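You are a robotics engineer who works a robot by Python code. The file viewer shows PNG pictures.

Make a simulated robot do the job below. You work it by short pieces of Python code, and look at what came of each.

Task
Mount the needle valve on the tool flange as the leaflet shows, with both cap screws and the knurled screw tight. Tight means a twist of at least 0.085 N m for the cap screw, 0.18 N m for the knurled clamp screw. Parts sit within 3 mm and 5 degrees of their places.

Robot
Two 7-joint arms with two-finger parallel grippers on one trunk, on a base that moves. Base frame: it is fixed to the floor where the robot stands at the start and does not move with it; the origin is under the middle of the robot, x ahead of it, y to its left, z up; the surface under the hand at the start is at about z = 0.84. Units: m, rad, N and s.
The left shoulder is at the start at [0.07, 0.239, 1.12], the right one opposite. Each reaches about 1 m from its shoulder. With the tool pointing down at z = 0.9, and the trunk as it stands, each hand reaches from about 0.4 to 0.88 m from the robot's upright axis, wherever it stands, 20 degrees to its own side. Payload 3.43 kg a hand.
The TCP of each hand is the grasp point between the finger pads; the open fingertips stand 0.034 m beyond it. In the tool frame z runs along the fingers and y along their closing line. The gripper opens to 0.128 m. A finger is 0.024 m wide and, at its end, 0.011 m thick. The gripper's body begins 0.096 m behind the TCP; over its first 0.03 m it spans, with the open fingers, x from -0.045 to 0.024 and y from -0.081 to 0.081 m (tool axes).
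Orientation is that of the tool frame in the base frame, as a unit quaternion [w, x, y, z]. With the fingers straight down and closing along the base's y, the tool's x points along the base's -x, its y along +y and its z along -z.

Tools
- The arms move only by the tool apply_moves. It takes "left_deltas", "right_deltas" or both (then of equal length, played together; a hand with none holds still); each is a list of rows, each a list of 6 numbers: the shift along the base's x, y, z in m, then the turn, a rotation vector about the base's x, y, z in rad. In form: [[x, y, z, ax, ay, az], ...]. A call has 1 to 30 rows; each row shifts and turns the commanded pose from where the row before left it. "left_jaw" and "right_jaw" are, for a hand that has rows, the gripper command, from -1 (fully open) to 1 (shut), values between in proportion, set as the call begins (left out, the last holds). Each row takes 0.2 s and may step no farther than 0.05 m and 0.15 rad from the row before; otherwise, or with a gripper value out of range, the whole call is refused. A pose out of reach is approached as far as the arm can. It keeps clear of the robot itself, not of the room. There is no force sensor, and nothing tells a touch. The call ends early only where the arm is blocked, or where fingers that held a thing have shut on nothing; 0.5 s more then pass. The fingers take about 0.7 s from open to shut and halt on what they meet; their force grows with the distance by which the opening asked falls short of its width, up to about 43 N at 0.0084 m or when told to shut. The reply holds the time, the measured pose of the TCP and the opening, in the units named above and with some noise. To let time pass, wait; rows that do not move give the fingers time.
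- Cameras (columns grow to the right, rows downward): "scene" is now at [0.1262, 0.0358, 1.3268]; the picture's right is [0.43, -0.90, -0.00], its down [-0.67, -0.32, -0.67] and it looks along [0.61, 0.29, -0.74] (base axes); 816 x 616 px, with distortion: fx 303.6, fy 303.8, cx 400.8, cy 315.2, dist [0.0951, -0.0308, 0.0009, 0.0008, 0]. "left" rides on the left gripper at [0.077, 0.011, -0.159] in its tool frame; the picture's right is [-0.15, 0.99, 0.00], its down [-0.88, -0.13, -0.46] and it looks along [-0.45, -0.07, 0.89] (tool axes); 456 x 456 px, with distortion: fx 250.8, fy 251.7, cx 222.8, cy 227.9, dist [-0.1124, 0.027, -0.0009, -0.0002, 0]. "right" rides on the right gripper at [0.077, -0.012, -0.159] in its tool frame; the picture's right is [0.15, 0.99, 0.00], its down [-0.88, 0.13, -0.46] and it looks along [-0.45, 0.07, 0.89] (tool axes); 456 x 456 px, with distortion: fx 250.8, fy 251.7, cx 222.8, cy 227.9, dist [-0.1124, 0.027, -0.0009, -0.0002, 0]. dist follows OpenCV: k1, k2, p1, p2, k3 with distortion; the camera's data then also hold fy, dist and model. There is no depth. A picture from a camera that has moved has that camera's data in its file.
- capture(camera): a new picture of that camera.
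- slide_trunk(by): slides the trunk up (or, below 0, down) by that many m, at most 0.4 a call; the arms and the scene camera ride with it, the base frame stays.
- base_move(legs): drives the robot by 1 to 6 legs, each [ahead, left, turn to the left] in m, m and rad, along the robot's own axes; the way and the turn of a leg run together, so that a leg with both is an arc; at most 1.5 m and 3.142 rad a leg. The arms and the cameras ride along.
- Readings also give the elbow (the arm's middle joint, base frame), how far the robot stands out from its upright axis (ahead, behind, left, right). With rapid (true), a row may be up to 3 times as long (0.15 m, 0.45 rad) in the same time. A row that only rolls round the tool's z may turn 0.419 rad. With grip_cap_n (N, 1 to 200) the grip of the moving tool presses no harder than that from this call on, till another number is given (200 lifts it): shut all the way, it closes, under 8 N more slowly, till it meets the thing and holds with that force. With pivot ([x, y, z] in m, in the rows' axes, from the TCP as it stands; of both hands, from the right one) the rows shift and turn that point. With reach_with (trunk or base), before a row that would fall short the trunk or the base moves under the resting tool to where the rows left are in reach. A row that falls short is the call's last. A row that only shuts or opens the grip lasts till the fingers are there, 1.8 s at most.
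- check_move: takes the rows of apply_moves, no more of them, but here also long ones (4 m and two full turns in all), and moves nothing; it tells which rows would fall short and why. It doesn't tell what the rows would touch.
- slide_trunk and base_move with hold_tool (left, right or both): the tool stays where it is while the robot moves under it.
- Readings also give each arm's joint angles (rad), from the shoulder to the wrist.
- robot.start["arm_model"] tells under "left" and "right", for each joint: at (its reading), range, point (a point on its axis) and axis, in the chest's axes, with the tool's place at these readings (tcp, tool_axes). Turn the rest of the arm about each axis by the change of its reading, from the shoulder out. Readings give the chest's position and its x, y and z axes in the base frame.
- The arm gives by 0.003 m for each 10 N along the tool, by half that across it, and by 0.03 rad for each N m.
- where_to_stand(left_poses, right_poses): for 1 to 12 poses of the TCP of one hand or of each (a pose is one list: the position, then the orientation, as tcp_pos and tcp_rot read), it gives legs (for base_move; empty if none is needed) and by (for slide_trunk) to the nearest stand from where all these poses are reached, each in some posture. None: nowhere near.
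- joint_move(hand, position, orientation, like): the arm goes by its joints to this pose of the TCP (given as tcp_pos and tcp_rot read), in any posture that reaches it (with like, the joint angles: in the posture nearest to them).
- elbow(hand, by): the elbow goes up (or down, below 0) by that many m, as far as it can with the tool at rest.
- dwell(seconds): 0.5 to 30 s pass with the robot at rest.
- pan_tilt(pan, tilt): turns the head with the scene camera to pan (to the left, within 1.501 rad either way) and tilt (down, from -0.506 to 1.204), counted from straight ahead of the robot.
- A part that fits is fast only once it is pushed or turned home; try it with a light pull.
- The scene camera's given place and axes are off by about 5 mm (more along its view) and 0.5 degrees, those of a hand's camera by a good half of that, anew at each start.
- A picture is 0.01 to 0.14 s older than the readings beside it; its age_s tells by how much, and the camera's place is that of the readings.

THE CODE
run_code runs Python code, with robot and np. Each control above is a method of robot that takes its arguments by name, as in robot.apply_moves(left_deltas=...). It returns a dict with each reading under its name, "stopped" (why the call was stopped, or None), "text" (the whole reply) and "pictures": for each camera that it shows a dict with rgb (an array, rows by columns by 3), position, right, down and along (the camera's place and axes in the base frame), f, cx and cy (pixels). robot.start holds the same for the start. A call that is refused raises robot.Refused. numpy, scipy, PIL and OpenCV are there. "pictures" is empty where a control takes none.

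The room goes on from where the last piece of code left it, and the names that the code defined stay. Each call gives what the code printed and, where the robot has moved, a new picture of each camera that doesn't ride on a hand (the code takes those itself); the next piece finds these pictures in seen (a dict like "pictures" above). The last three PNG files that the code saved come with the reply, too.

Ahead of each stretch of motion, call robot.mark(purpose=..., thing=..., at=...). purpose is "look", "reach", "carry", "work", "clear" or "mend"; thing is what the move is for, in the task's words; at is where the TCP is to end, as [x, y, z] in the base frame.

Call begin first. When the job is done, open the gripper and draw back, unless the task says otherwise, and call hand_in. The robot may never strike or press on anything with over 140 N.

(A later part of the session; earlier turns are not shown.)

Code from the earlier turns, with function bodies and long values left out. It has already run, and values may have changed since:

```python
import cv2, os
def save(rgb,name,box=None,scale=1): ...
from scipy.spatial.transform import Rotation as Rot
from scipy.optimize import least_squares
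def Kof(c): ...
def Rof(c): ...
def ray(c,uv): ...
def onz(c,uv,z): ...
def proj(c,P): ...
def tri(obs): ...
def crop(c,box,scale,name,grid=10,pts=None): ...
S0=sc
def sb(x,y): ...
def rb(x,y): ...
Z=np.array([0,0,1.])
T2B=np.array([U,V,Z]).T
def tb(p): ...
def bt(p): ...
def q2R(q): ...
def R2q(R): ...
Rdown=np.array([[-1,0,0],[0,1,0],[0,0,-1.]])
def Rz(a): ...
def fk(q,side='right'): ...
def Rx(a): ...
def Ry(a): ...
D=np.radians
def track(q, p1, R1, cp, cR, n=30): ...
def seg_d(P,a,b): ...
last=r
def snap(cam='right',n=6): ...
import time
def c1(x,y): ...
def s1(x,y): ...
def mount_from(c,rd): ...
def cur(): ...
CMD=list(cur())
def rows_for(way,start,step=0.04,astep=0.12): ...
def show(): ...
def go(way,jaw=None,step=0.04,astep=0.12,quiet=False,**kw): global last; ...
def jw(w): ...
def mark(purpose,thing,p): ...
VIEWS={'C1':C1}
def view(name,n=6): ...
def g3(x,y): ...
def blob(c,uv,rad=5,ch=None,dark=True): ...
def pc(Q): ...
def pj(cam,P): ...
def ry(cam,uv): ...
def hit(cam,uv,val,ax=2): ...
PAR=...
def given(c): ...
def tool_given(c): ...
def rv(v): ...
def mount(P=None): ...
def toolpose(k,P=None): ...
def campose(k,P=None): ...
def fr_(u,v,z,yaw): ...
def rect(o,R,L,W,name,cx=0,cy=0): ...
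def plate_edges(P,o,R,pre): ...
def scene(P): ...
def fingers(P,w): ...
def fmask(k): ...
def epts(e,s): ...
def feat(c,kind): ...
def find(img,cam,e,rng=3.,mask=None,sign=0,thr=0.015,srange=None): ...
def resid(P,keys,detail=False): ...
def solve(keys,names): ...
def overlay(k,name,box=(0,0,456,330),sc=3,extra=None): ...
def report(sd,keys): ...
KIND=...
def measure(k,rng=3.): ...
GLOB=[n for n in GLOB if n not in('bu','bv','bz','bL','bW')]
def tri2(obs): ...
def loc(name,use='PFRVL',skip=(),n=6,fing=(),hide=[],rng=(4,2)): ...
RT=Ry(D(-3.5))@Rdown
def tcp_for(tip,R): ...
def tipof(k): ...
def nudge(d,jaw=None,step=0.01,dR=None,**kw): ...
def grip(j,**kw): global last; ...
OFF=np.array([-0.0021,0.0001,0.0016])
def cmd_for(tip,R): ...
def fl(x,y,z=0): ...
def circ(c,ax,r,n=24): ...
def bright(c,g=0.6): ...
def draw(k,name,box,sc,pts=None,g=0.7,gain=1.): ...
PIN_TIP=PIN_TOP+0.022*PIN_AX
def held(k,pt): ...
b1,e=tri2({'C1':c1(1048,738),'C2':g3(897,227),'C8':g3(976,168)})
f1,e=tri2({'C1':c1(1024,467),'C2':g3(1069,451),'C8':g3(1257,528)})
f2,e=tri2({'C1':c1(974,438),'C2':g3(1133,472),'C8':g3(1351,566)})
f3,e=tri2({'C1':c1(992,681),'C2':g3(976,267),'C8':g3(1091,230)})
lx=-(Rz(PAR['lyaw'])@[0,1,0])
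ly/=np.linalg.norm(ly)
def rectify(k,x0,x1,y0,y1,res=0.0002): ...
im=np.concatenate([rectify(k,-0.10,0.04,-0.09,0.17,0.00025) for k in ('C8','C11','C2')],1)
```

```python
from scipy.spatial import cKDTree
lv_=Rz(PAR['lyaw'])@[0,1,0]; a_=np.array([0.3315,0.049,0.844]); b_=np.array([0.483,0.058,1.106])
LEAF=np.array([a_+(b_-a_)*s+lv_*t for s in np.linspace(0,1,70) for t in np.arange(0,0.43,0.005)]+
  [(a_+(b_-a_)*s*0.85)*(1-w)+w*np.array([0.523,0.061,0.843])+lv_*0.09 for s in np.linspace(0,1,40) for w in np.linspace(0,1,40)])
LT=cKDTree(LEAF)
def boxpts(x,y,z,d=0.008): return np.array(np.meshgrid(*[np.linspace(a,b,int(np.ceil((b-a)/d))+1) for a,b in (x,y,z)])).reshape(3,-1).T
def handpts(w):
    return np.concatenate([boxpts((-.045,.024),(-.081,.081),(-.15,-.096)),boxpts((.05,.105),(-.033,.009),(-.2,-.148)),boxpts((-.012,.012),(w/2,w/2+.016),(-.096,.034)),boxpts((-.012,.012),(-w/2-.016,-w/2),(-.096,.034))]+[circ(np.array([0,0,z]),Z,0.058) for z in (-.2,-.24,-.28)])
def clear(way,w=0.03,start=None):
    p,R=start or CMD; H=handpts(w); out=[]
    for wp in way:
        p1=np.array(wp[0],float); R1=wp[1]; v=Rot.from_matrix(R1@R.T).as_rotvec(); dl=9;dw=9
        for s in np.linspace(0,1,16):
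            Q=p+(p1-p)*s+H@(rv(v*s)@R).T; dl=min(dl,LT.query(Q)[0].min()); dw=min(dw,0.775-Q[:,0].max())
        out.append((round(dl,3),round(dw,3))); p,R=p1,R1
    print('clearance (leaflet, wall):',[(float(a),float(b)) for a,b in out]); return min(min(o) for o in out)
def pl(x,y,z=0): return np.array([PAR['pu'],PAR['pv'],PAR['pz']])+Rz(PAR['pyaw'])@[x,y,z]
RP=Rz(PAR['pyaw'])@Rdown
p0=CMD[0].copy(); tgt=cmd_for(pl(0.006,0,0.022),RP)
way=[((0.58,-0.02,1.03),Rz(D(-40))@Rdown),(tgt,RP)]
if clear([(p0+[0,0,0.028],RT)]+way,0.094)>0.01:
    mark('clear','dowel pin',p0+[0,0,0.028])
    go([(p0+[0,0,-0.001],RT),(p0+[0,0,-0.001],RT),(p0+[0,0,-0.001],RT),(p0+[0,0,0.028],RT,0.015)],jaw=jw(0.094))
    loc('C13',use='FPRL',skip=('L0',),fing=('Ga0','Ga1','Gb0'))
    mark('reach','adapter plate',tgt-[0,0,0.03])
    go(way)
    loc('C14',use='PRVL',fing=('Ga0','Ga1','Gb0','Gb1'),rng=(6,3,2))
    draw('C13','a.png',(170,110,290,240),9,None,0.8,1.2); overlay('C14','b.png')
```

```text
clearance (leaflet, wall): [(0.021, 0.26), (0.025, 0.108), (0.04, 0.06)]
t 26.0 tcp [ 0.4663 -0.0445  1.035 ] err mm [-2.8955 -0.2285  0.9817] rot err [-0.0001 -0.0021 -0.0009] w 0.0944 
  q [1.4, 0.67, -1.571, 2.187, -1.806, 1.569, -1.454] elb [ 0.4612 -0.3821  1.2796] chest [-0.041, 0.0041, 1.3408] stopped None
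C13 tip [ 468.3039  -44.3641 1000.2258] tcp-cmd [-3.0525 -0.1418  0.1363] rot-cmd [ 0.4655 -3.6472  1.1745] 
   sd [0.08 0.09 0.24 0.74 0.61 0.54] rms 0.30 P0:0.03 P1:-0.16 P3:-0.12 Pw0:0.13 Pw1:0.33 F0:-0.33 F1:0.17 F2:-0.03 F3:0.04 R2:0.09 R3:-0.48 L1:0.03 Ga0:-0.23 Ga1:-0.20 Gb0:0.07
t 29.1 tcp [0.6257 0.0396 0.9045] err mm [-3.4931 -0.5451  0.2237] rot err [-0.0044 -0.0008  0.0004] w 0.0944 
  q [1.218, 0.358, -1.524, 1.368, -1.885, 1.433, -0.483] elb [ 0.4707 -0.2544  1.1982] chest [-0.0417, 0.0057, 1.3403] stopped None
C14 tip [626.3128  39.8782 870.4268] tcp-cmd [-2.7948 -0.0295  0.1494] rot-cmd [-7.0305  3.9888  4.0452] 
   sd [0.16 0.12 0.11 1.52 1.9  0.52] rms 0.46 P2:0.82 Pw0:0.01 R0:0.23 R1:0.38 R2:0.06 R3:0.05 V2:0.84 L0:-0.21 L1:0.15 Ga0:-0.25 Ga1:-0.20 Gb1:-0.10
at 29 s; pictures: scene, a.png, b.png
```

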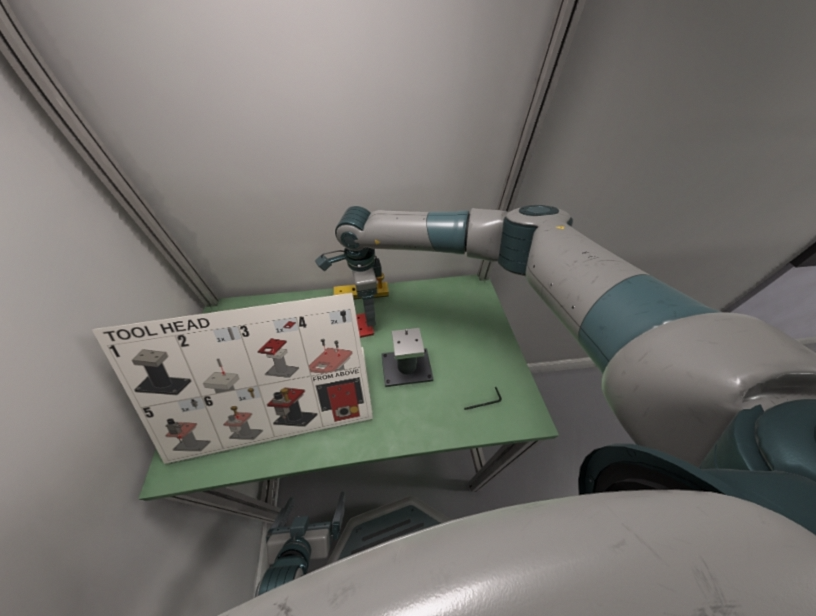

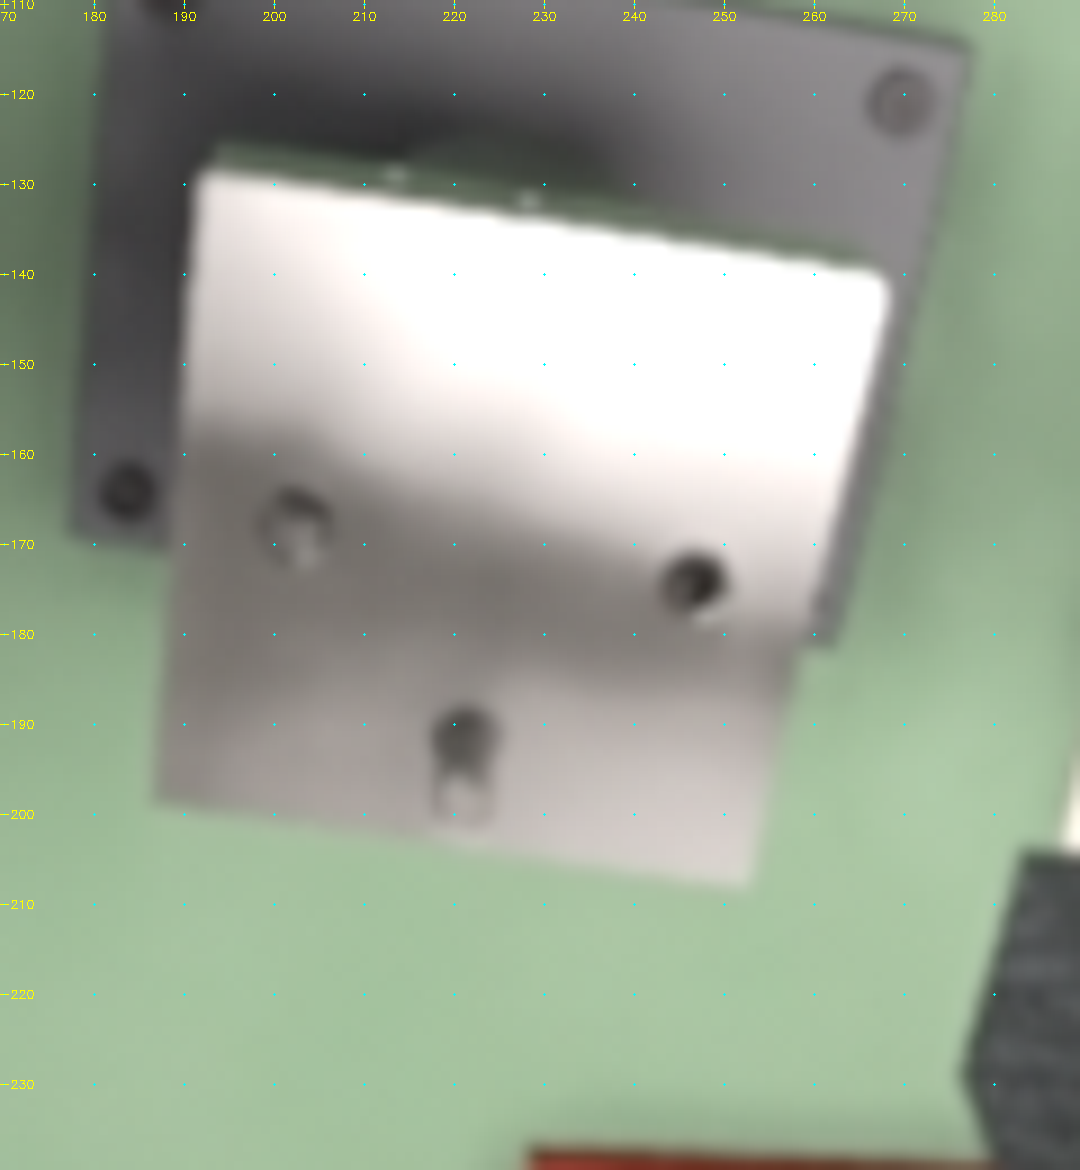

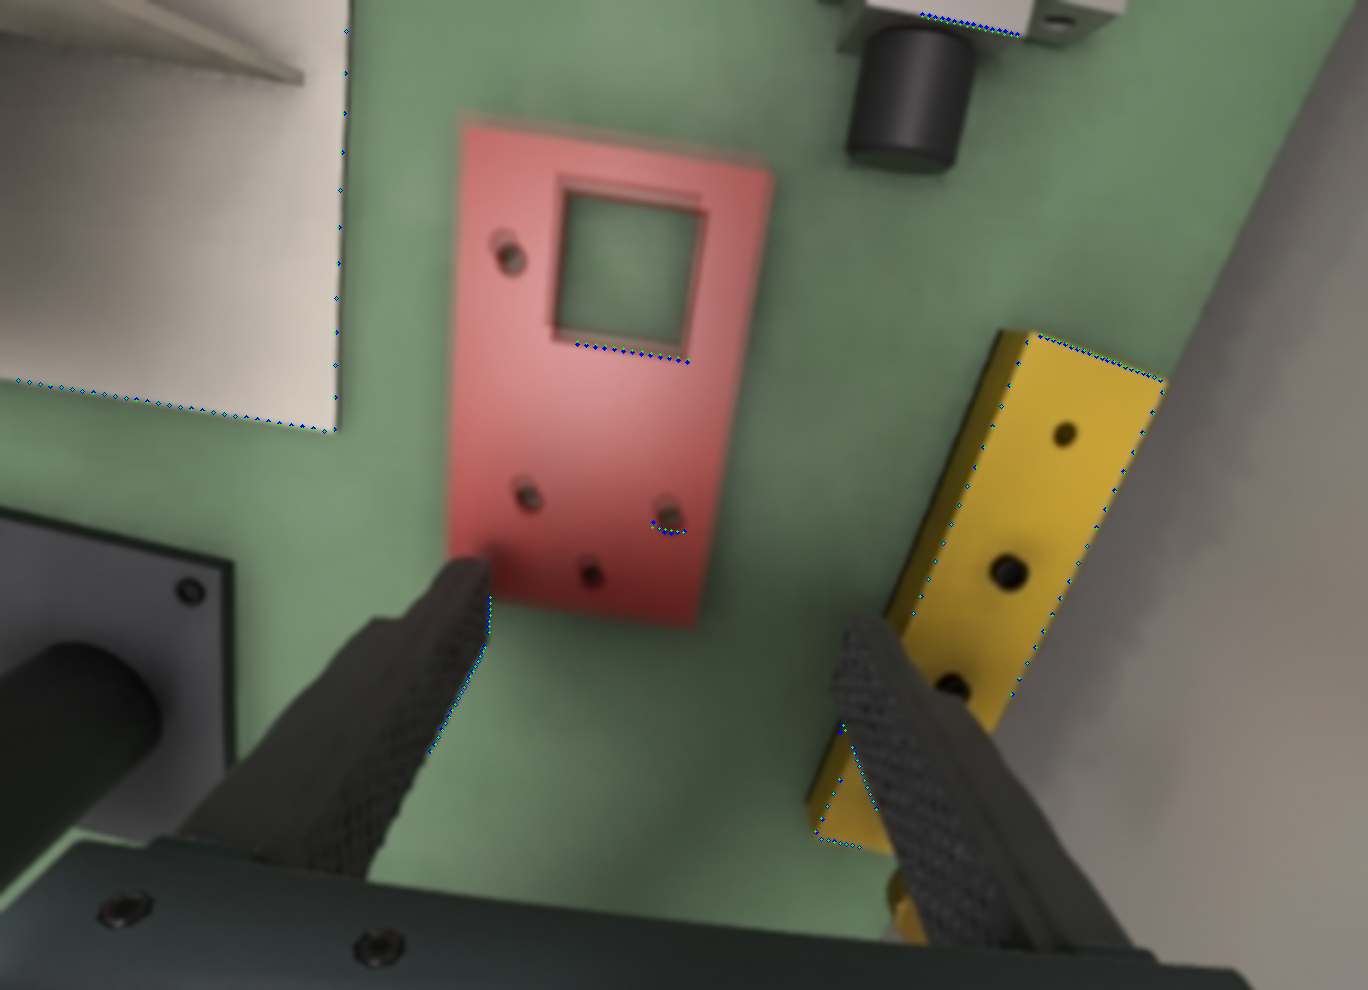

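```python
a=snap('right',1); time.sleep(1); b=snap('right',1)
print('change between two pictures',np.abs(cv2.GaussianBlur(a['rgb']-b['rgb'],(0,0),1.5)).max())
c=view('C15'); c['use']='RVL'
for i in range(6): PAR['C15_%d'%i]=PAR['C14_%d'%i]
print(tool_given(c)[0],tool_given(VIEWS['C14'])[0])
loc('C15',use='RVL',fing=('Ga0','Ga1','Gb0','Gb1'))
overlay('C15','b.png')
```

```text
change between two pictures 28.551449560360954
[0.6257 0.04   0.9036] [0.6254 0.0401 0.9037]
C15 tip [626.1508  39.3351 870.3242] tcp-cmd [-3.0771 -0.6767  0.0476] rot-cmd [-3.9751  0.4473  5.0863] 
   sd [0.12 0.09 0.09 1.04 1.37 0.48] rms 0.36 R0:0.17 R1:0.62 R2:0.01 R3:-0.05 V2:0.57 L0:-0.26 L1:-0.07 Ga0:-0.27 Ga1:-0.19 Gb1:-0.13
at 29 s; pictures: b.png
```

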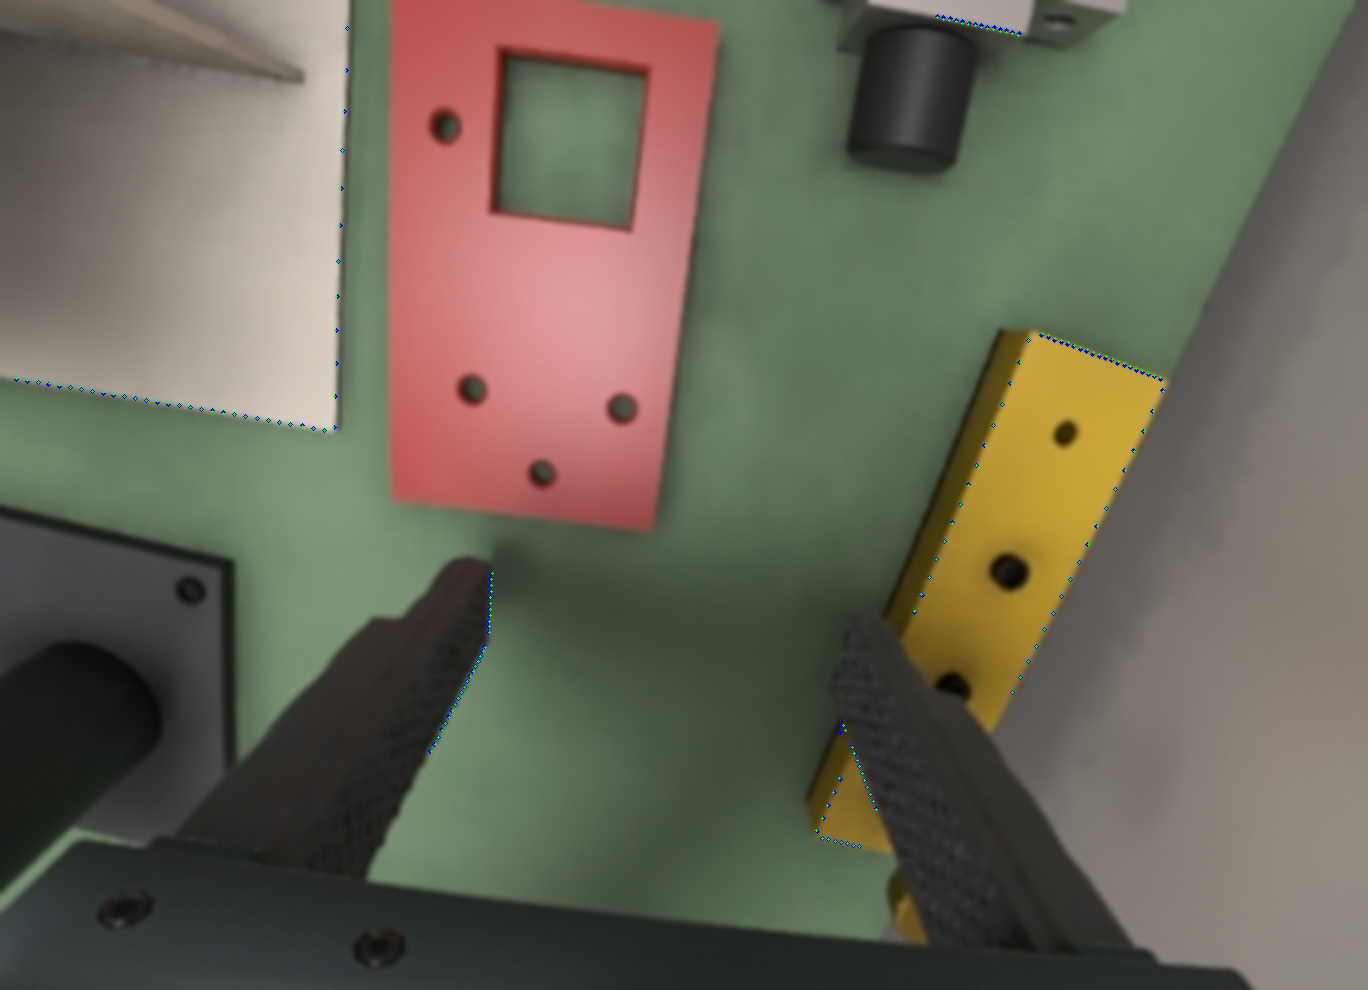

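```python
time.sleep(2)
b=snap('right',6); print('change',np.abs(cv2.GaussianBlur(VIEWS['C15']['rgb']-b['rgb'],(0,0),1.5)).max())
cam=campose('C15')
h=[hit(cam,g3(*p),PAR['pz']) for p in [(541,472),(471,388),(622,408),(445,126)]]; print(h)
yaw=np.arctan2(*(h[2]-h[1])[[1,0]])-np.pi/2; o=h[0]-Rz(yaw)@[PAR['h1x'],PAR['h1y'],0]
PAR.update(qu=o[0],qv=o[1],qz=PAR['pz'],qyaw=yaw); print(o,np.degrees(yaw))
VIEWS['C15']['use']='QRVL'
KEYS=['C2','C3','C4','C5','C6','C8','C10','C13','C15']; VIEWS['C6']['fing']=('Ga0','Ga1','Gb0','Gb1')
for rng in (3,2):
    for k in KEYS: measure(k,rng)
    sd=solve(KEYS,GLOB+['qu','qv','qz','qyaw'])
report(sd,KEYS); overlay('C15','b.png')
```

```text
change 2.671994048485691
[array([0.5831, 0.0664, 0.8499]), array([0.5609, 0.0834, 0.8499]), array([0.6005, 0.0884, 0.8499]), array([0.5447, 0.1409, 0.8499])]
[0.5723 0.1131 0.8499] -82.82834081974484
mx 2.13(0.61)  my 0.21(0.15)  mz 7.04(0.18)  ma -1.15(0.56)  mb -6.13(1.15)  mc -6.06(0.89)  bias -85.04(22.19)  pu 626.35(0.54)  pv 46.79(0.37)  pyaw -1462.73(1.12)  pz 848.60(0.71)  pL 120.01(0.27)  pW 73.84(0.17)  wx -32.08(0.08)  wy 4.94(0.03)  wL 35.29(0.09)  wW 35.31(0.09)  fu 448.32(0.60)  fv -45.62(0.34)  fyaw 2.79(1.49)  fz 964.54(0.62)  fL 63.97(0.18)  fW 63.87(0.18)  ru 713.07(0.60)  rv 56.49(0.40)  ryaw 2.70(1.17)  rz 859.88(0.72)  rL 39.77(0.12)  rW 159.69(0.38)  lu 522.84(0.56)  lv 62.05(0.37)  lyaw 70.04(1.22)  lz 841.13(0.78)  vu 641.01(0.59)  vv 221.76(0.67)  vyaw 1703.85(1.51)  vz 871.60(0.79)  vL 74.56(0.25)  vW 33.08(0.12)  gh 10.79(0.56)  gg 0.31(0.03)  gs -0.26(0.20)  h1x 47.86(0.12)  h1y 4.94(0.06)  h2x 27.86(0.08)  h2y -15.02(0.06)  h3x 27.90(0.08)  h3y 24.86(0.08)  h4x -32.03(0.09)  h4y -24.00(0.07)  hr 3.99(0.03)  hr1 3.84(0.04)  hr4 3.86(0.03)  qu 572.15(0.55)  qv 113.21(0.44)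  qz 847.53(0.73)  qyaw -1442.45(1.43)
C2 [ 0.6  -0.62 -0.83 -0.38 -0.8  -0.85] rms 0.15 P3:0.23 Gb1:-0.20
C3 [-0.7  -0.71 -0.86  0.12  0.39 -0.57] rms 0.14 
C4 [-1.54  1.51  0.39 -0.67 -0.46 -1.5 ] rms 0.18 Gb0:0.31
C5 [ 0.86  1.04  0.81  0.46 -0.28 -1.44] rms 0.18 R1:-0.20 Ga0:0.23 Ga1:0.23 Gb0:-0.30
C6 [0.05 0.83 1.01 1.36 1.47 0.37] rms 0.17 Pw0:0.22
C8 [ 0.53 -0.05  0.14 -0.6  -0.04 -0.7 ] rms 0.11 Pw1:0.22
C10 [-0.15 -0.77 -0.1  -1.47  0.51  0.68] rms 0.18 P1:-0.23 Pw1:0.28
C13 [-0.33 -0.6  -1.42  0.25 -1.29  0.82] rms 0.31 Pw1:0.27 F0:-0.28 R3:-0.41
C15 [0.22 0.05 0.42 0.14 0.86 1.43] rms 0.21 R1:0.25 Q2:-0.40 Qw2:0.23
at 29 s; pictures: b.png
```

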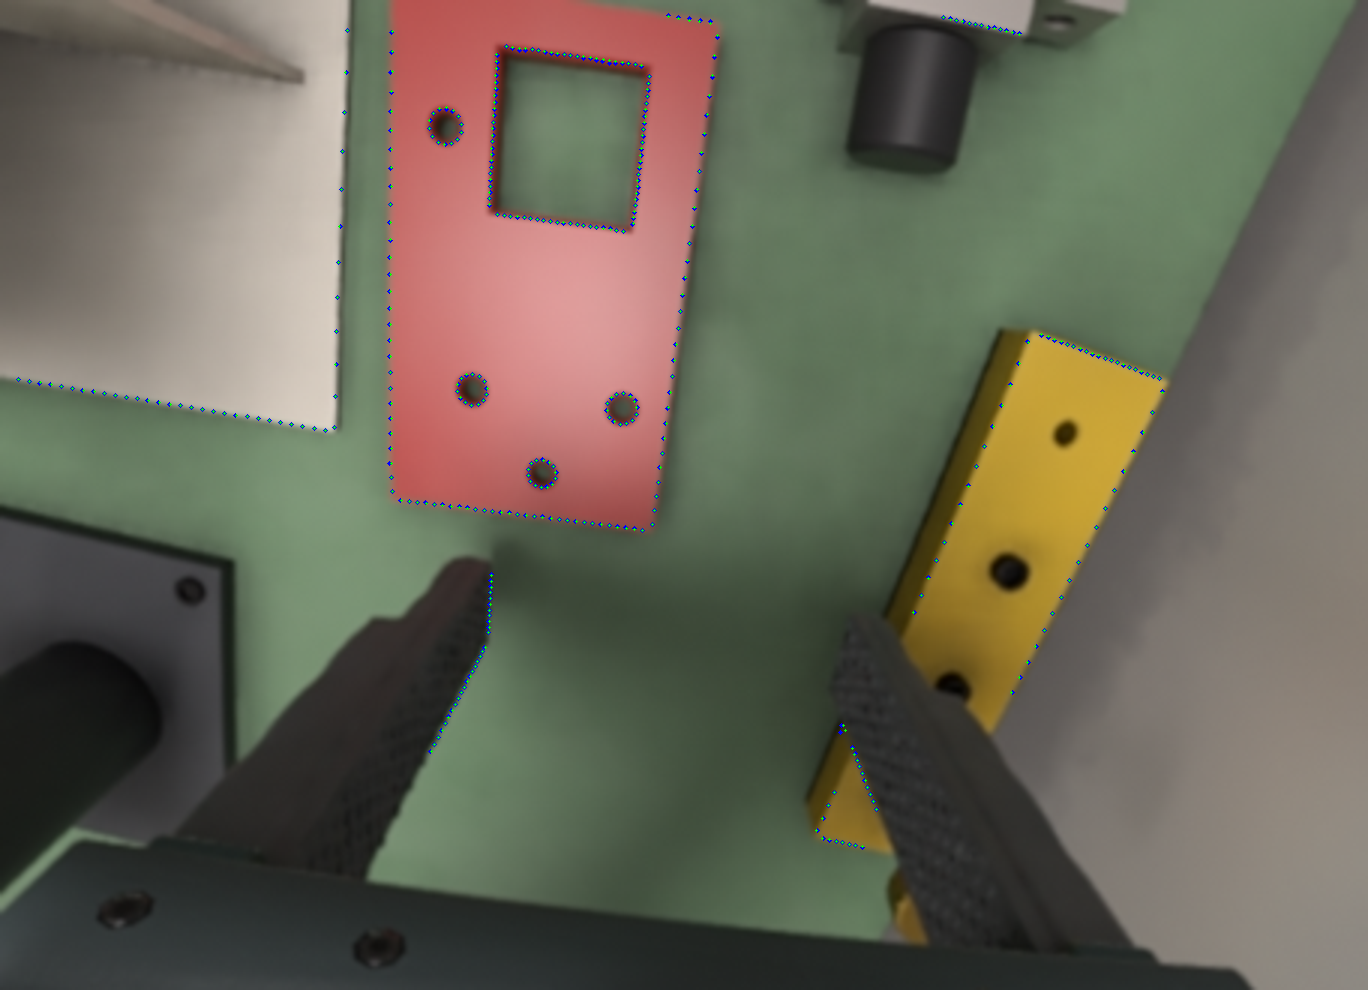

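```python
def chest(): return tb(last['chest position']),T2B.T@np.array(last['chest axes']).T
def armcheck(way):
    cp,cR=chest(); q=np.array(last['right_joint angles']); 
    for wp in way:
        q,e,out=track(q,np.array(wp[0])+OFF,wp[1],cp,cR,10); d=9
        for qq in out:
            pts=fk(qq)[2]@cR.T+cp; d=min(d,seg_d(LEAF,pts[4],pts[5])-0.05,seg_d(LEAF,pts[3],pts[4])-0.06)
        print('  q',np.round(q,2),'err %.3f'%e,'elbow',np.round(pts[3],3),'forearm-leaflet %.3f'%d)
def ql(x,y,z=0): return np.array([PAR['qu'],PAR['qv'],PAR['qz']])+Rz(PAR['qyaw'])@[x,y,z]
OFF=toolpose('C15')[0]-CMD[0]; print(OFF,Rot.from_matrix(toolpose('C15')[1]@CMD[1].T).as_rotvec())
RP=Rz(PAR['qyaw'])@Rdown
way=[(cmd_for(ql(0.012,0,0.012),RP),RP),(cmd_for(ql(0.012,0,-0.006),RP),RP)]
clear(way,0.084); armcheck(way)
```

```text
[-0.0033 -0.0001 -0.0003] [-0.0044 -0.0005  0.0034]
clearance (leaflet, wall): [(0.037, 0.06), (0.036, 0.112)]
  q [ 1.19  0.26 -1.55  1.42 -1.93  1.44 -0.35] err 0.000 elbow [ 0.471 -0.216  1.183] forearm-leaflet 0.035
  q [ 1.17  0.25 -1.56  1.39 -1.94  1.42 -0.36] err 0.000 elbow [ 0.467 -0.213  1.174] forearm-leaflet 0.030
at 29 s; pictures: none, as the robot has not moved
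```

```python
mark('reach','adapter plate',way[1][0])
go([way[0]],jaw=jw(0.084),step=0.025)
loc('C16',use='QRVL',fing=('Ga0','Ga1','Gb0','Gb1'))
print('tip - target',(tipof('C16')-ql(0.012,0,-0.0062))*1e3)
overlay('C16','b.png')
```

```text
t 31.1 tcp [0.5752 0.1019 0.8942] err mm [-1.7577  0.5247  0.3848] rot err [-0.0044 -0.0009 -0.0039] w 0.0843 
  q [1.192, 0.26, -1.548, 1.424, -1.927, 1.449, -0.342] elb [ 0.4715 -0.219   1.1862] chest [-0.042, 0.0061, 1.3403] stopped None
C16 tip [574.9716 101.6957 859.8266] tcp-cmd [-2.0062  0.0228  0.0101] rot-cmd [8.6728 0.744  1.6584] 
   sd [0.04 0.06 0.07 0.86 0.59 0.36] rms 0.27 R0:-0.22 R1:-0.04 R2:0.29 V0:0.61 V1:-0.03 V2:-0.14 V3:-0.18 L0:0.16 L1:-0.24 Q0:0.23 Q1:-0.17 Q2:-0.13 Q3:-0.09 Qw0:0.44 Qw1:0.13 Qw2:-0.29 Qw3:-0.26 Qh1:0.14 Qh2:0.10 Qh3:-0.03 Qh4:-0.03 Ga0:-0.30 Ga1:-0.24 Gb1:0.13
tip - target [ 1.2817  0.3897 18.4982]
at 31 s; pictures: scene, b.png
```

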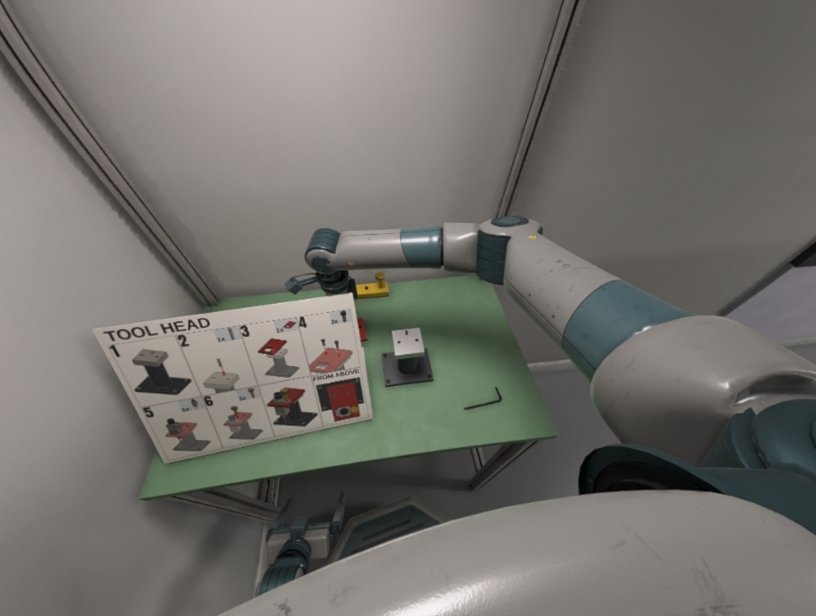

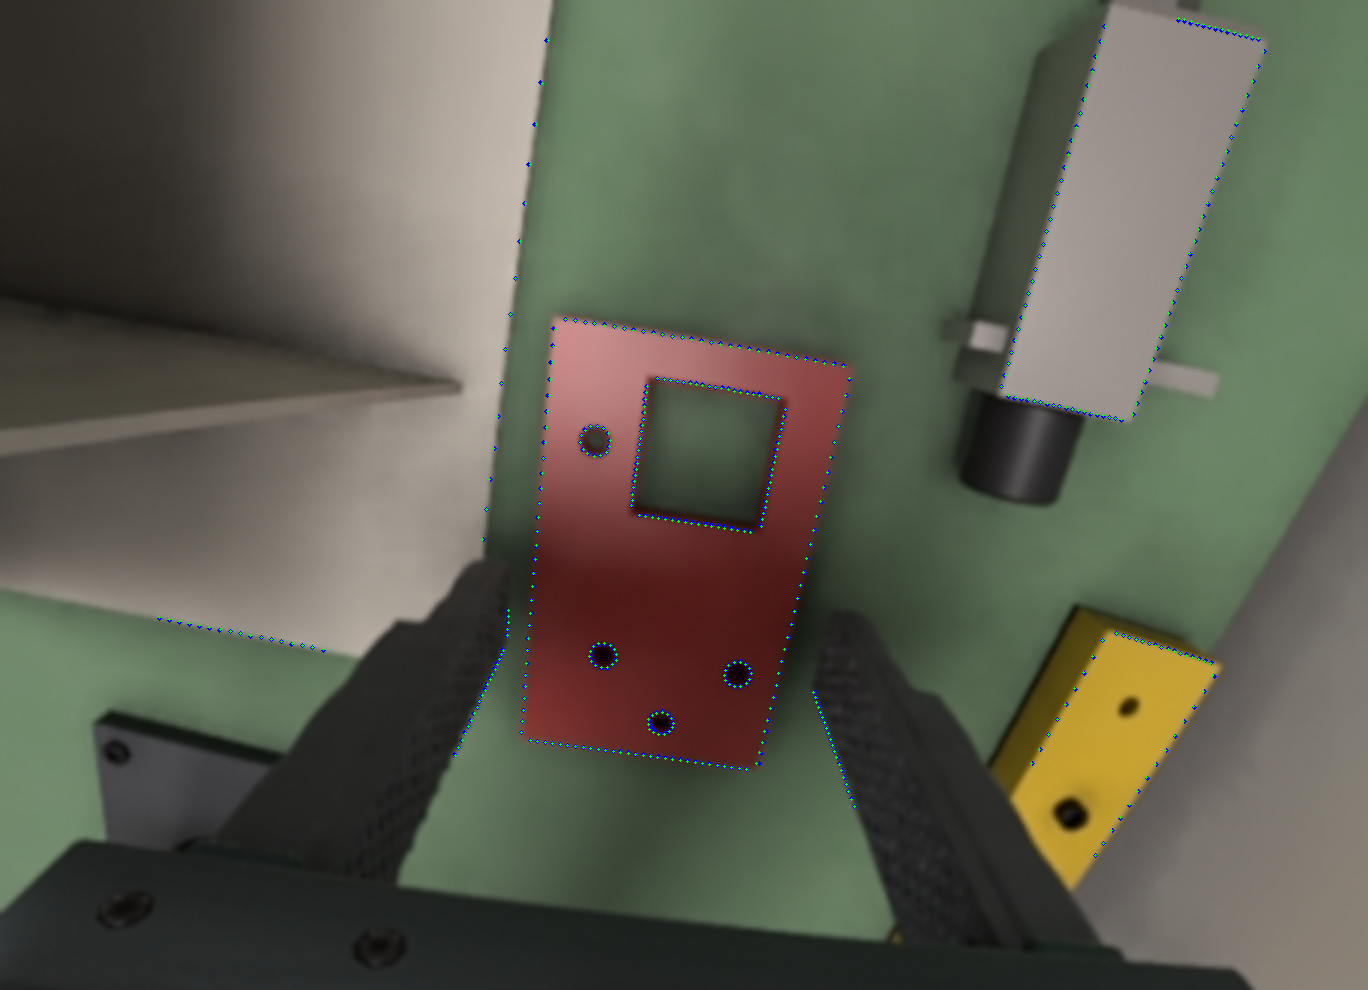

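```python
KEYS.append('C16')
for k in KEYS: measure(k,2)
sd=solve(KEYS,GLOB+['qu','qv','qz','qyaw']); report(sd,KEYS)
d=ql(0.012,0,-0.0062)-tipof('C16'); print(d)
nudge(d+[0.0003,0,0],step=0.008)
grip(1)
loc('C17',use='RVL')
mark('carry','adapter plate',fl(-0.016,-0.005,0.038))
nudge([0.008,-0.008,0.04],step=0.014)
loc('C18',use='RVL')
def fit_held_plate(k,o,R,rngs=(4,2)):
    c=VIEWS[k]; img=feat(c,'red'); mk=fmask(k); cam=mount()
    for rng in rngs:
        M={}
        for n,e in plate_edges(PAR,o,R,'H').items():
            m=find(img,cam,e,rng if e[0]=='l' else 2,mk,-1 if n[1] in 'wh' else 1,.003)
            if m is not None: M[n]=m
        def f(x,det=False):
            E=plate_edges(PAR,o+x[:3]*1e-3,rv(x[3:]*1e-3)@R,'H')
            rs={n:((m[:,1:3]-pj(cam,epts(E[n],m[:,0])))*m[:,3:5]).sum(1)-PAR['bias']*m[:,5] for n,m in M.items()}
            return rs if det else np.concatenate([v/0.15/np.sqrt(max(1,len(v)/4)) for v in rs.values()])
        s=least_squares(f,np.zeros(6),loss='soft_l1'); rs=f(s.x,True); o,R=o+s.x[:3]*1e-3,rv(s.x[3:]*1e-3)@R
    print('plate in hand',o*1e3,Rot.from_matrix(R@Rdown).as_rotvec()*1e3,'sd',np.round(np.sqrt(np.diag(np.linalg.inv(s.jac.T@s.jac))),2),' '.join('%s:%.2f'%(n,v.mean()) for n,v in rs.items()))
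    return o,R
p,R=toolpose('C17'); Ho,HR=R.T@(ql(0,0)-p),R.T@Rz(PAR['qyaw']); print(Ho*1e3,Rot.from_matrix(HR@Rdown).as_rotvec()*1e3)
fit_held_plate('C17',Ho,HR)
Ho,HR=fit_held_plate('C18',Ho,HR)
overlay('C18','b.png',extra=np.concatenate([pj(mount(),epts(e,np.linspace(0,1,12))) for e in plate_edges(PAR,Ho,HR,'H').values()]))
```

```text
mx 1.90(0.52)  my 0.41(0.14)  mz 7.01(0.18)  ma -0.42(0.51)  mb -5.75(1.02)  mc -5.40(0.86)  bias -110.53(21.30)  pu 626.43(0.43)  pv 46.57(0.33)  pyaw -1463.26(1.08)  pz 848.83(0.64)  pL 119.93(0.25)  pW 73.79(0.16)  wx -32.11(0.07)  wy 4.93(0.03)  wL 35.30(0.09)  wW 35.34(0.09)  fu 448.47(0.51)  fv -45.48(0.32)  fyaw 1.88(1.47)  fz 964.51(0.59)  fL 63.97(0.17)  fW 63.88(0.17)  ru 712.92(0.49)  rv 56.25(0.36)  ryaw 2.48(1.13)  rz 860.40(0.64)  rL 39.61(0.11)  rW 159.29(0.35)  lu 523.05(0.45)  lv 61.94(0.33)  lyaw 68.96(1.14)  lz 841.53(0.68)  vu 641.02(0.47)  vv 220.80(0.55)  vyaw 1703.72(1.35)  vz 872.47(0.62)  vL 73.83(0.18)  vW 32.86(0.09)  gh 10.86(0.48)  gg 0.31(0.03)  gs -0.17(0.18)  h1x 47.81(0.11)  h1y 4.92(0.05)  h2x 27.89(0.07)  h2y -15.03(0.05)  h3x 27.91(0.08)  h3y 24.83(0.07)  h4x -32.04(0.08)  h4y -24.00(0.06)  hr 4.00(0.03)  hr1 3.84(0.04)  hr4 3.88(0.03)  qu 572.29(0.43)  qv 113.06(0.39)  qz 847.63(0.65)  qyaw -1442.88(1.20)
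C2 [ 0.55 -0.38 -0.57 -0.57 -0.96 -0.94] rms 0.17 P3:0.26 Gb1:-0.27
C3 [-0.63 -0.65 -0.83  0.06  0.53 -0.94] rms 0.14 
C4 [-1.49  1.58  0.2  -2.77 -0.17 -1.58] rms 0.18 Pw0:-0.23 Gb0:0.31
C5 [ 0.77  0.9   0.68 -1.13 -0.81 -1.13] rms 0.19 R1:-0.28 V2:-0.23 Ga0:0.25 Ga1:0.28 Gb0:-0.28
C6 [-0.05  0.64  0.98  0.12  0.91  0.71] rms 0.18 
C8 [ 0.44  0.07  0.3  -0.47 -0.35 -1.12] rms 0.11 
C10 [-0.23 -0.67  0.02 -1.27  0.21  0.29] rms 0.18 Pw1:0.27
C13 [-0.43 -0.47 -1.22  0.22 -1.67  0.48] rms 0.31 Pw1:0.24 F0:-0.29 R3:-0.49
C15 [ 0.24  0.    0.53 -0.37  0.67  0.86] rms 0.22 V2:0.27 Q2:-0.38 Q3:-0.22 Qw1:-0.22 Qw2:0.29
C16 [ 0.33 -0.28 -0.33  8.04  0.49  2.87] rms 0.17 Qw0:0.26 Ga0:-0.29
[-0.0013 -0.0005 -0.0185]
t 32.1 tcp [0.5758 0.101  0.8761] err mm [-0.2823  0.131   0.7508] rot err [-0.0056  0.0007 -0.0039] w 0.0843 
  q [1.171, 0.257, -1.559, 1.401, -1.943, 1.426, -0.356] elb [ 0.4673 -0.2142  1.1758] chest [-0.042, 0.0058, 1.3403] stopped None
width 0.0737 None 33.0
C17 tip [574.5628 100.59   842.5417] tcp-cmd [-1.2766 -0.3677  1.1919] rot-cmd [1.285  5.9591 0.0153] 
   sd [0.13 0.08 0.16 1.37 0.63 0.63] rms 0.14 R0:0.04 R1:0.12 R2:0.12 V1:0.06 V2:0.08 V3:0.11 L1:0.06
t 34.1 tcp [0.5834 0.0901 0.9155] err mm [-0.633  -2.7671  0.1508] rot err [-0.0049  0.0063 -0.0039] w 0.0737 
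  q [1.222, 0.286, -1.534, 1.447, -1.895, 1.473, -0.356] elb [ 0.4746 -0.227   1.1968] chest [-0.0416, 0.0061, 1.3402] stopped None
C18 tip [582.7477  91.2644 881.2045] tcp-cmd [-1.048  -1.5952 -0.1456] rot-cmd [-1.6045  7.2408 -1.1903] 
   sd [0.14 0.15 0.22 1.89 0.88 0.7 ] rms 0.17 R0:0.02 R1:0.18 R2:0.14 V1:0.08 V2:0.10 V3:0.15 L1:0.07
[12.6676 -0.6844 28.9451] [-5.746  -2.0359  0.4408]
plate in hand [13.1684 -0.1176 28.6537] [-12.9154  -5.3955   1.2043] sd [0.04 0.03 0.13 4.22 2.13 0.77] H0:0.02 H1:-0.16 H2:0.15 H3:-0.02 Hw0:0.28 Hw1:-0.00 Hw2:-0.00 Hw3:0.01 Hh1:0.05 Hh2:0.04 Hh3:-0.03 Hh4:0.07
plate in hand [13.1445 -0.0875 28.4935] [-12.4159  -4.9713   0.7981] sd [0.04 0.04 0.13 4.59 2.22 0.94] H0:-0.02 H1:-0.29 H2:0.07 H3:-0.11 Hw0:0.24 Hw1:0.14 Hw2:0.08 Hw3:0.19 Hh1:0.18 Hh2:0.11 Hh3:-0.01 Hh4:0.20
at 34 s; pictures: scene, b.png
```

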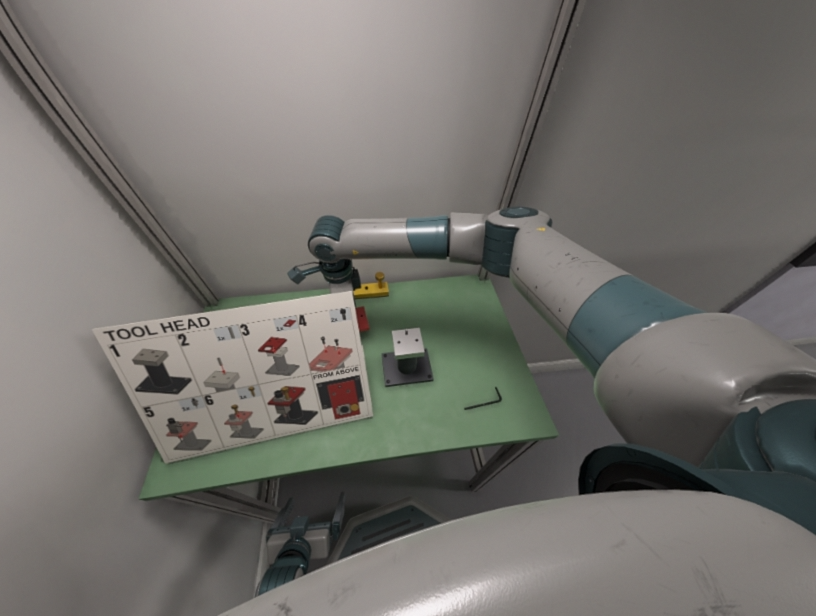

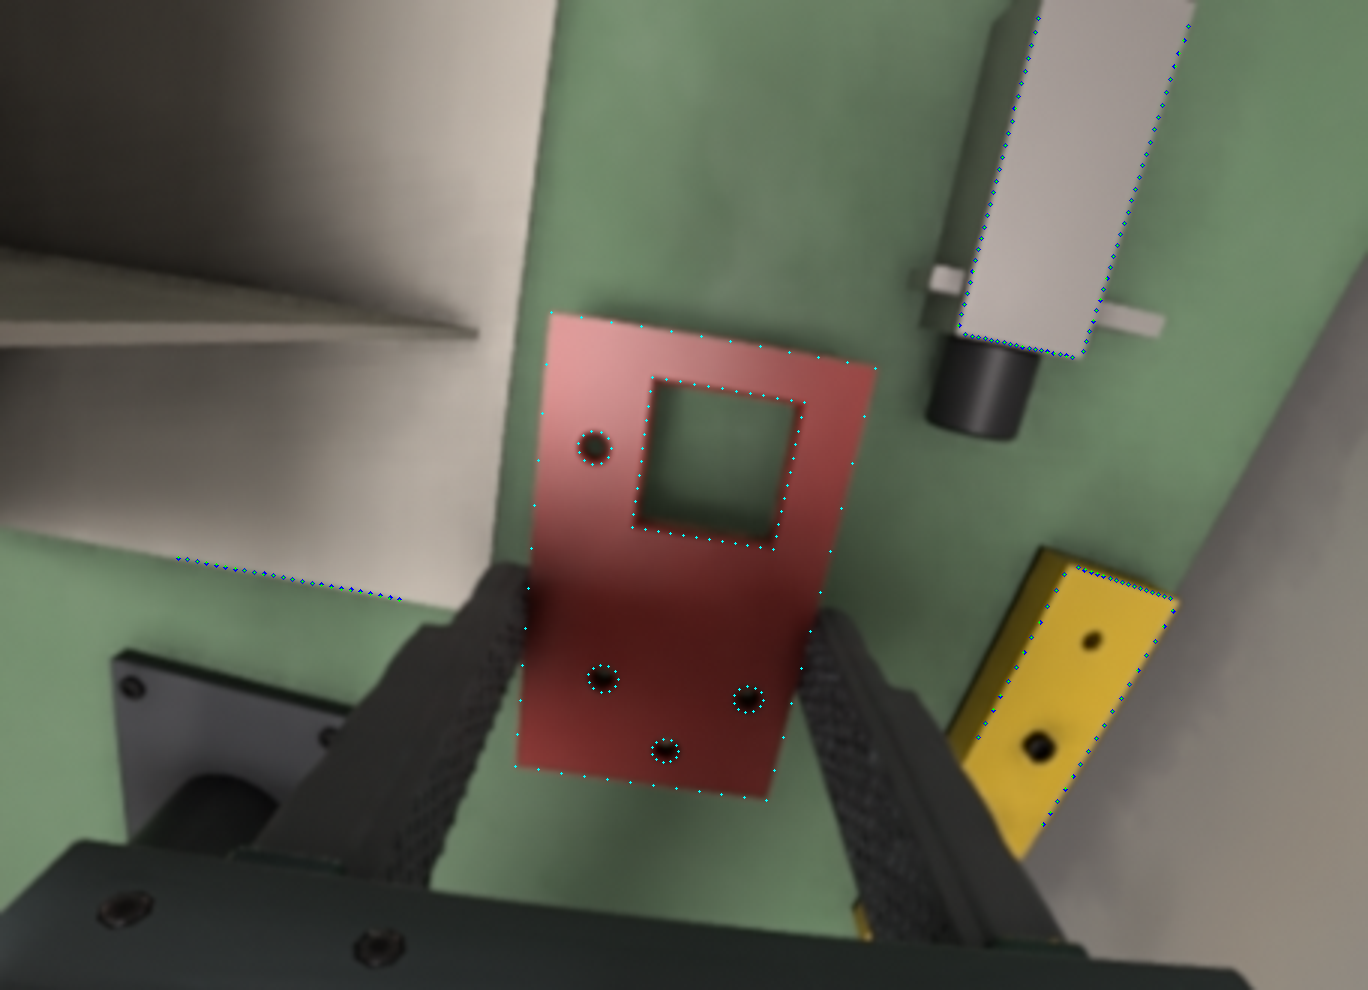

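```python
_scene0=scene
def scene(P):
    E=_scene0(P)
    if 'nu' in P:
        o,R=fr_(P['nu'],P['nv'],P['lz'],P['nyaw']); E['N0']=('l',o,o+R@[0,0.25,0]); E['N1']=('l',o+R@[-0.1,0,0],o)
    if 'su' in P: E.update(plate_edges(P,*fr_(P['su'],P['sv'],P['sz'],P['syaw']),'S'))
    return E
KIND['N']=KIND['L']; KIND['S']=KIND['P']
cam=campose('C18'); a=hit(cam,g3(556,10),PAR['lz']); b=hit(cam,g3(493,550),PAR['lz']); print(a,b)
PAR.update(nyaw=np.arctan2(b[0]-a[0],a[1]-b[1]),nv=PAR['lv']); PAR['nu']=b[0]+(b[1]-PAR['nv'])*np.tan(PAR['nyaw'])
for k in ('C17','C18'): VIEWS[k]['use']='RVN'; measure(k,3)
sd=solve(['C17','C18'],['nu','nv','nyaw']); report(sd,['C17','C18'])
dR=Rz(PAR['nyaw']-PAR['lyaw']); LEAF=(LEAF-[PAR['lu'],PAR['lv'],0])@dR.T+[PAR['nu'],PAR['nv'],0]; LT=cKDTree(LEAF); print(LEAF[69*86])
# tool pose that puts the plate level over the flange
HR=rv([-0.008,-0.004,0.001])@Rdown
RQ=Rz(PAR['fyaw'])@HR.T
H1=Ho+HR@[PAR['h1x'],PAR['h1y'],-0.010]      # lower mouth of the pin hole, in the tool frame
OFF=np.array([-0.0015,-0.0015,0.0])
tgt=fl(0.02,0,0.022)-RQ@H1-OFF
way=[((0.605,0.02,0.975),Rz(D(-70))@Rdown),((0.585,-0.045,1.035),Rz(D(-25))@Rdown),((0.52,-0.052,1.04),RQ),(tgt+[0.015,0,0.01],RQ),(tgt,RQ,0.012)]
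print(tgt); clear(way,0.074); armcheck(way)
```

```text
[0.5157 0.2257 0.8415] [0.5274 0.0854 0.8415]
nu 528.94(0.18)  nv 63.83(0.19)  nyaw 80.63(1.29)
C17 [ 1.34 -1.23 -0.3   3.96 -0.21 -0.15] rms 0.11 
C18 [ 0.55  0.29 -2.14  3.99  0.82  1.1 ] rms 0.12 
[0.4889 0.0594 1.106 ]
[ 0.4354 -0.0486  1.0249]
clearance (leaflet, wall): [(0.024, 0.078), (0.043, 0.078), (0.042, 0.115), (0.036, 0.196), (0.031, 0.265)]
  q [ 1.31  0.45 -1.51  1.57 -1.81  1.51 -0.64] err 0.000 elbow [ 0.478 -0.294  1.238] forearm-leaflet 0.054
  q [ 1.41  0.62 -1.52  1.77 -1.71  1.55 -1.39] err 0.000 elbow [ 0.466 -0.363  1.282] forearm-leaflet 0.115
  q [ 1.42  0.68 -1.55  1.99 -1.71  1.56 -1.66] err 0.000 elbow [ 0.457 -0.384  1.286] forearm-leaflet 0.155
  q [ 1.39  0.68 -1.56  2.19 -1.74  1.58 -1.46] err 0.000 elbow [ 0.455 -0.386  1.277] forearm-leaflet 0.150
  q [ 1.37  0.68 -1.57  2.23 -1.77  1.57 -1.42] err 0.000 elbow [ 0.454 -0.386  1.269] forearm-leaflet 0.146
at 34 s; pictures: none, as the robot has not moved
```

```python
def platehide(): return [pj(mount(),np.array([Ho+HR@[a*0.061,b*0.038,0] for a,b in [(1,1),(1,-1),(-1,-1),(-1,1)]]))]
go(way[:3],step=0.035)
loc('C19',use='FRVN',hide=platehide())
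OFF=toolpose('C19')[0]-CMD[0]; tgt=fl(0.02,0,0.022)-RQ@H1-OFF
go([(tgt+[0.015,0,0.01],RQ),(tgt,RQ,0.012)],step=0.03)
loc('C20',use='FRVN',hide=platehide(),skip=('N0',))
overlay('C19','a.png'); overlay('C20','b.png')
print((held('C20',H1)-fl(0.02,0))*1e3)
```

```text
t 37.5 tcp [ 0.5194 -0.0553  1.0398] err mm [-0.5734 -3.2567 -0.2   ] rot err [ 0.0029  0.0011 -0.0018] w 0.0737 
  q [1.41, 0.679, -1.532, 1.991, -1.709, 1.573, -1.662] elb [ 0.4557 -0.3878  1.2828] chest [-0.0416, 0.0053, 1.3403] stopped None
C19 tip [ 519.2229  -55.7548 1005.8517] tcp-cmd [-0.6323 -3.5036 -0.1495] rot-cmd [ 0.6014  0.2438 -4.6287] 
   sd [0.11 0.08 0.23 0.53 0.82 0.37] rms 0.28 F1:-0.07 F2:0.12 F3:0.11 R0:-0.07 R2:-0.05 R3:-0.69 V0:-0.18 V1:0.10 V2:0.18 V3:0.01 N0:0.35 N1:-0.25
t 39.7 tcp [ 0.4332 -0.0486  1.0245] err mm [-1.394  -1.9749 -0.5946] rot err [ 0.0025 -0.0009 -0.0038] w 0.0737 
  q [1.365, 0.675, -1.567, 2.238, -1.772, 1.576, -1.41] elb [ 0.4544 -0.385   1.2688] chest [-0.0426, 0.0048, 1.34] stopped None
C20 tip [432.8274 -48.8819 990.5494] tcp-cmd [-1.6149 -2.1271 -0.5458] rot-cmd [ 3.1713 -0.7234 -3.5813] 
   sd [0.7  0.34 0.69 1.17 1.2  1.2 ] rms 0.12 N1:0.01
[-0.9381  1.3745 21.6435]
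at 40 s; pictures: scene, a.png, b.png
```

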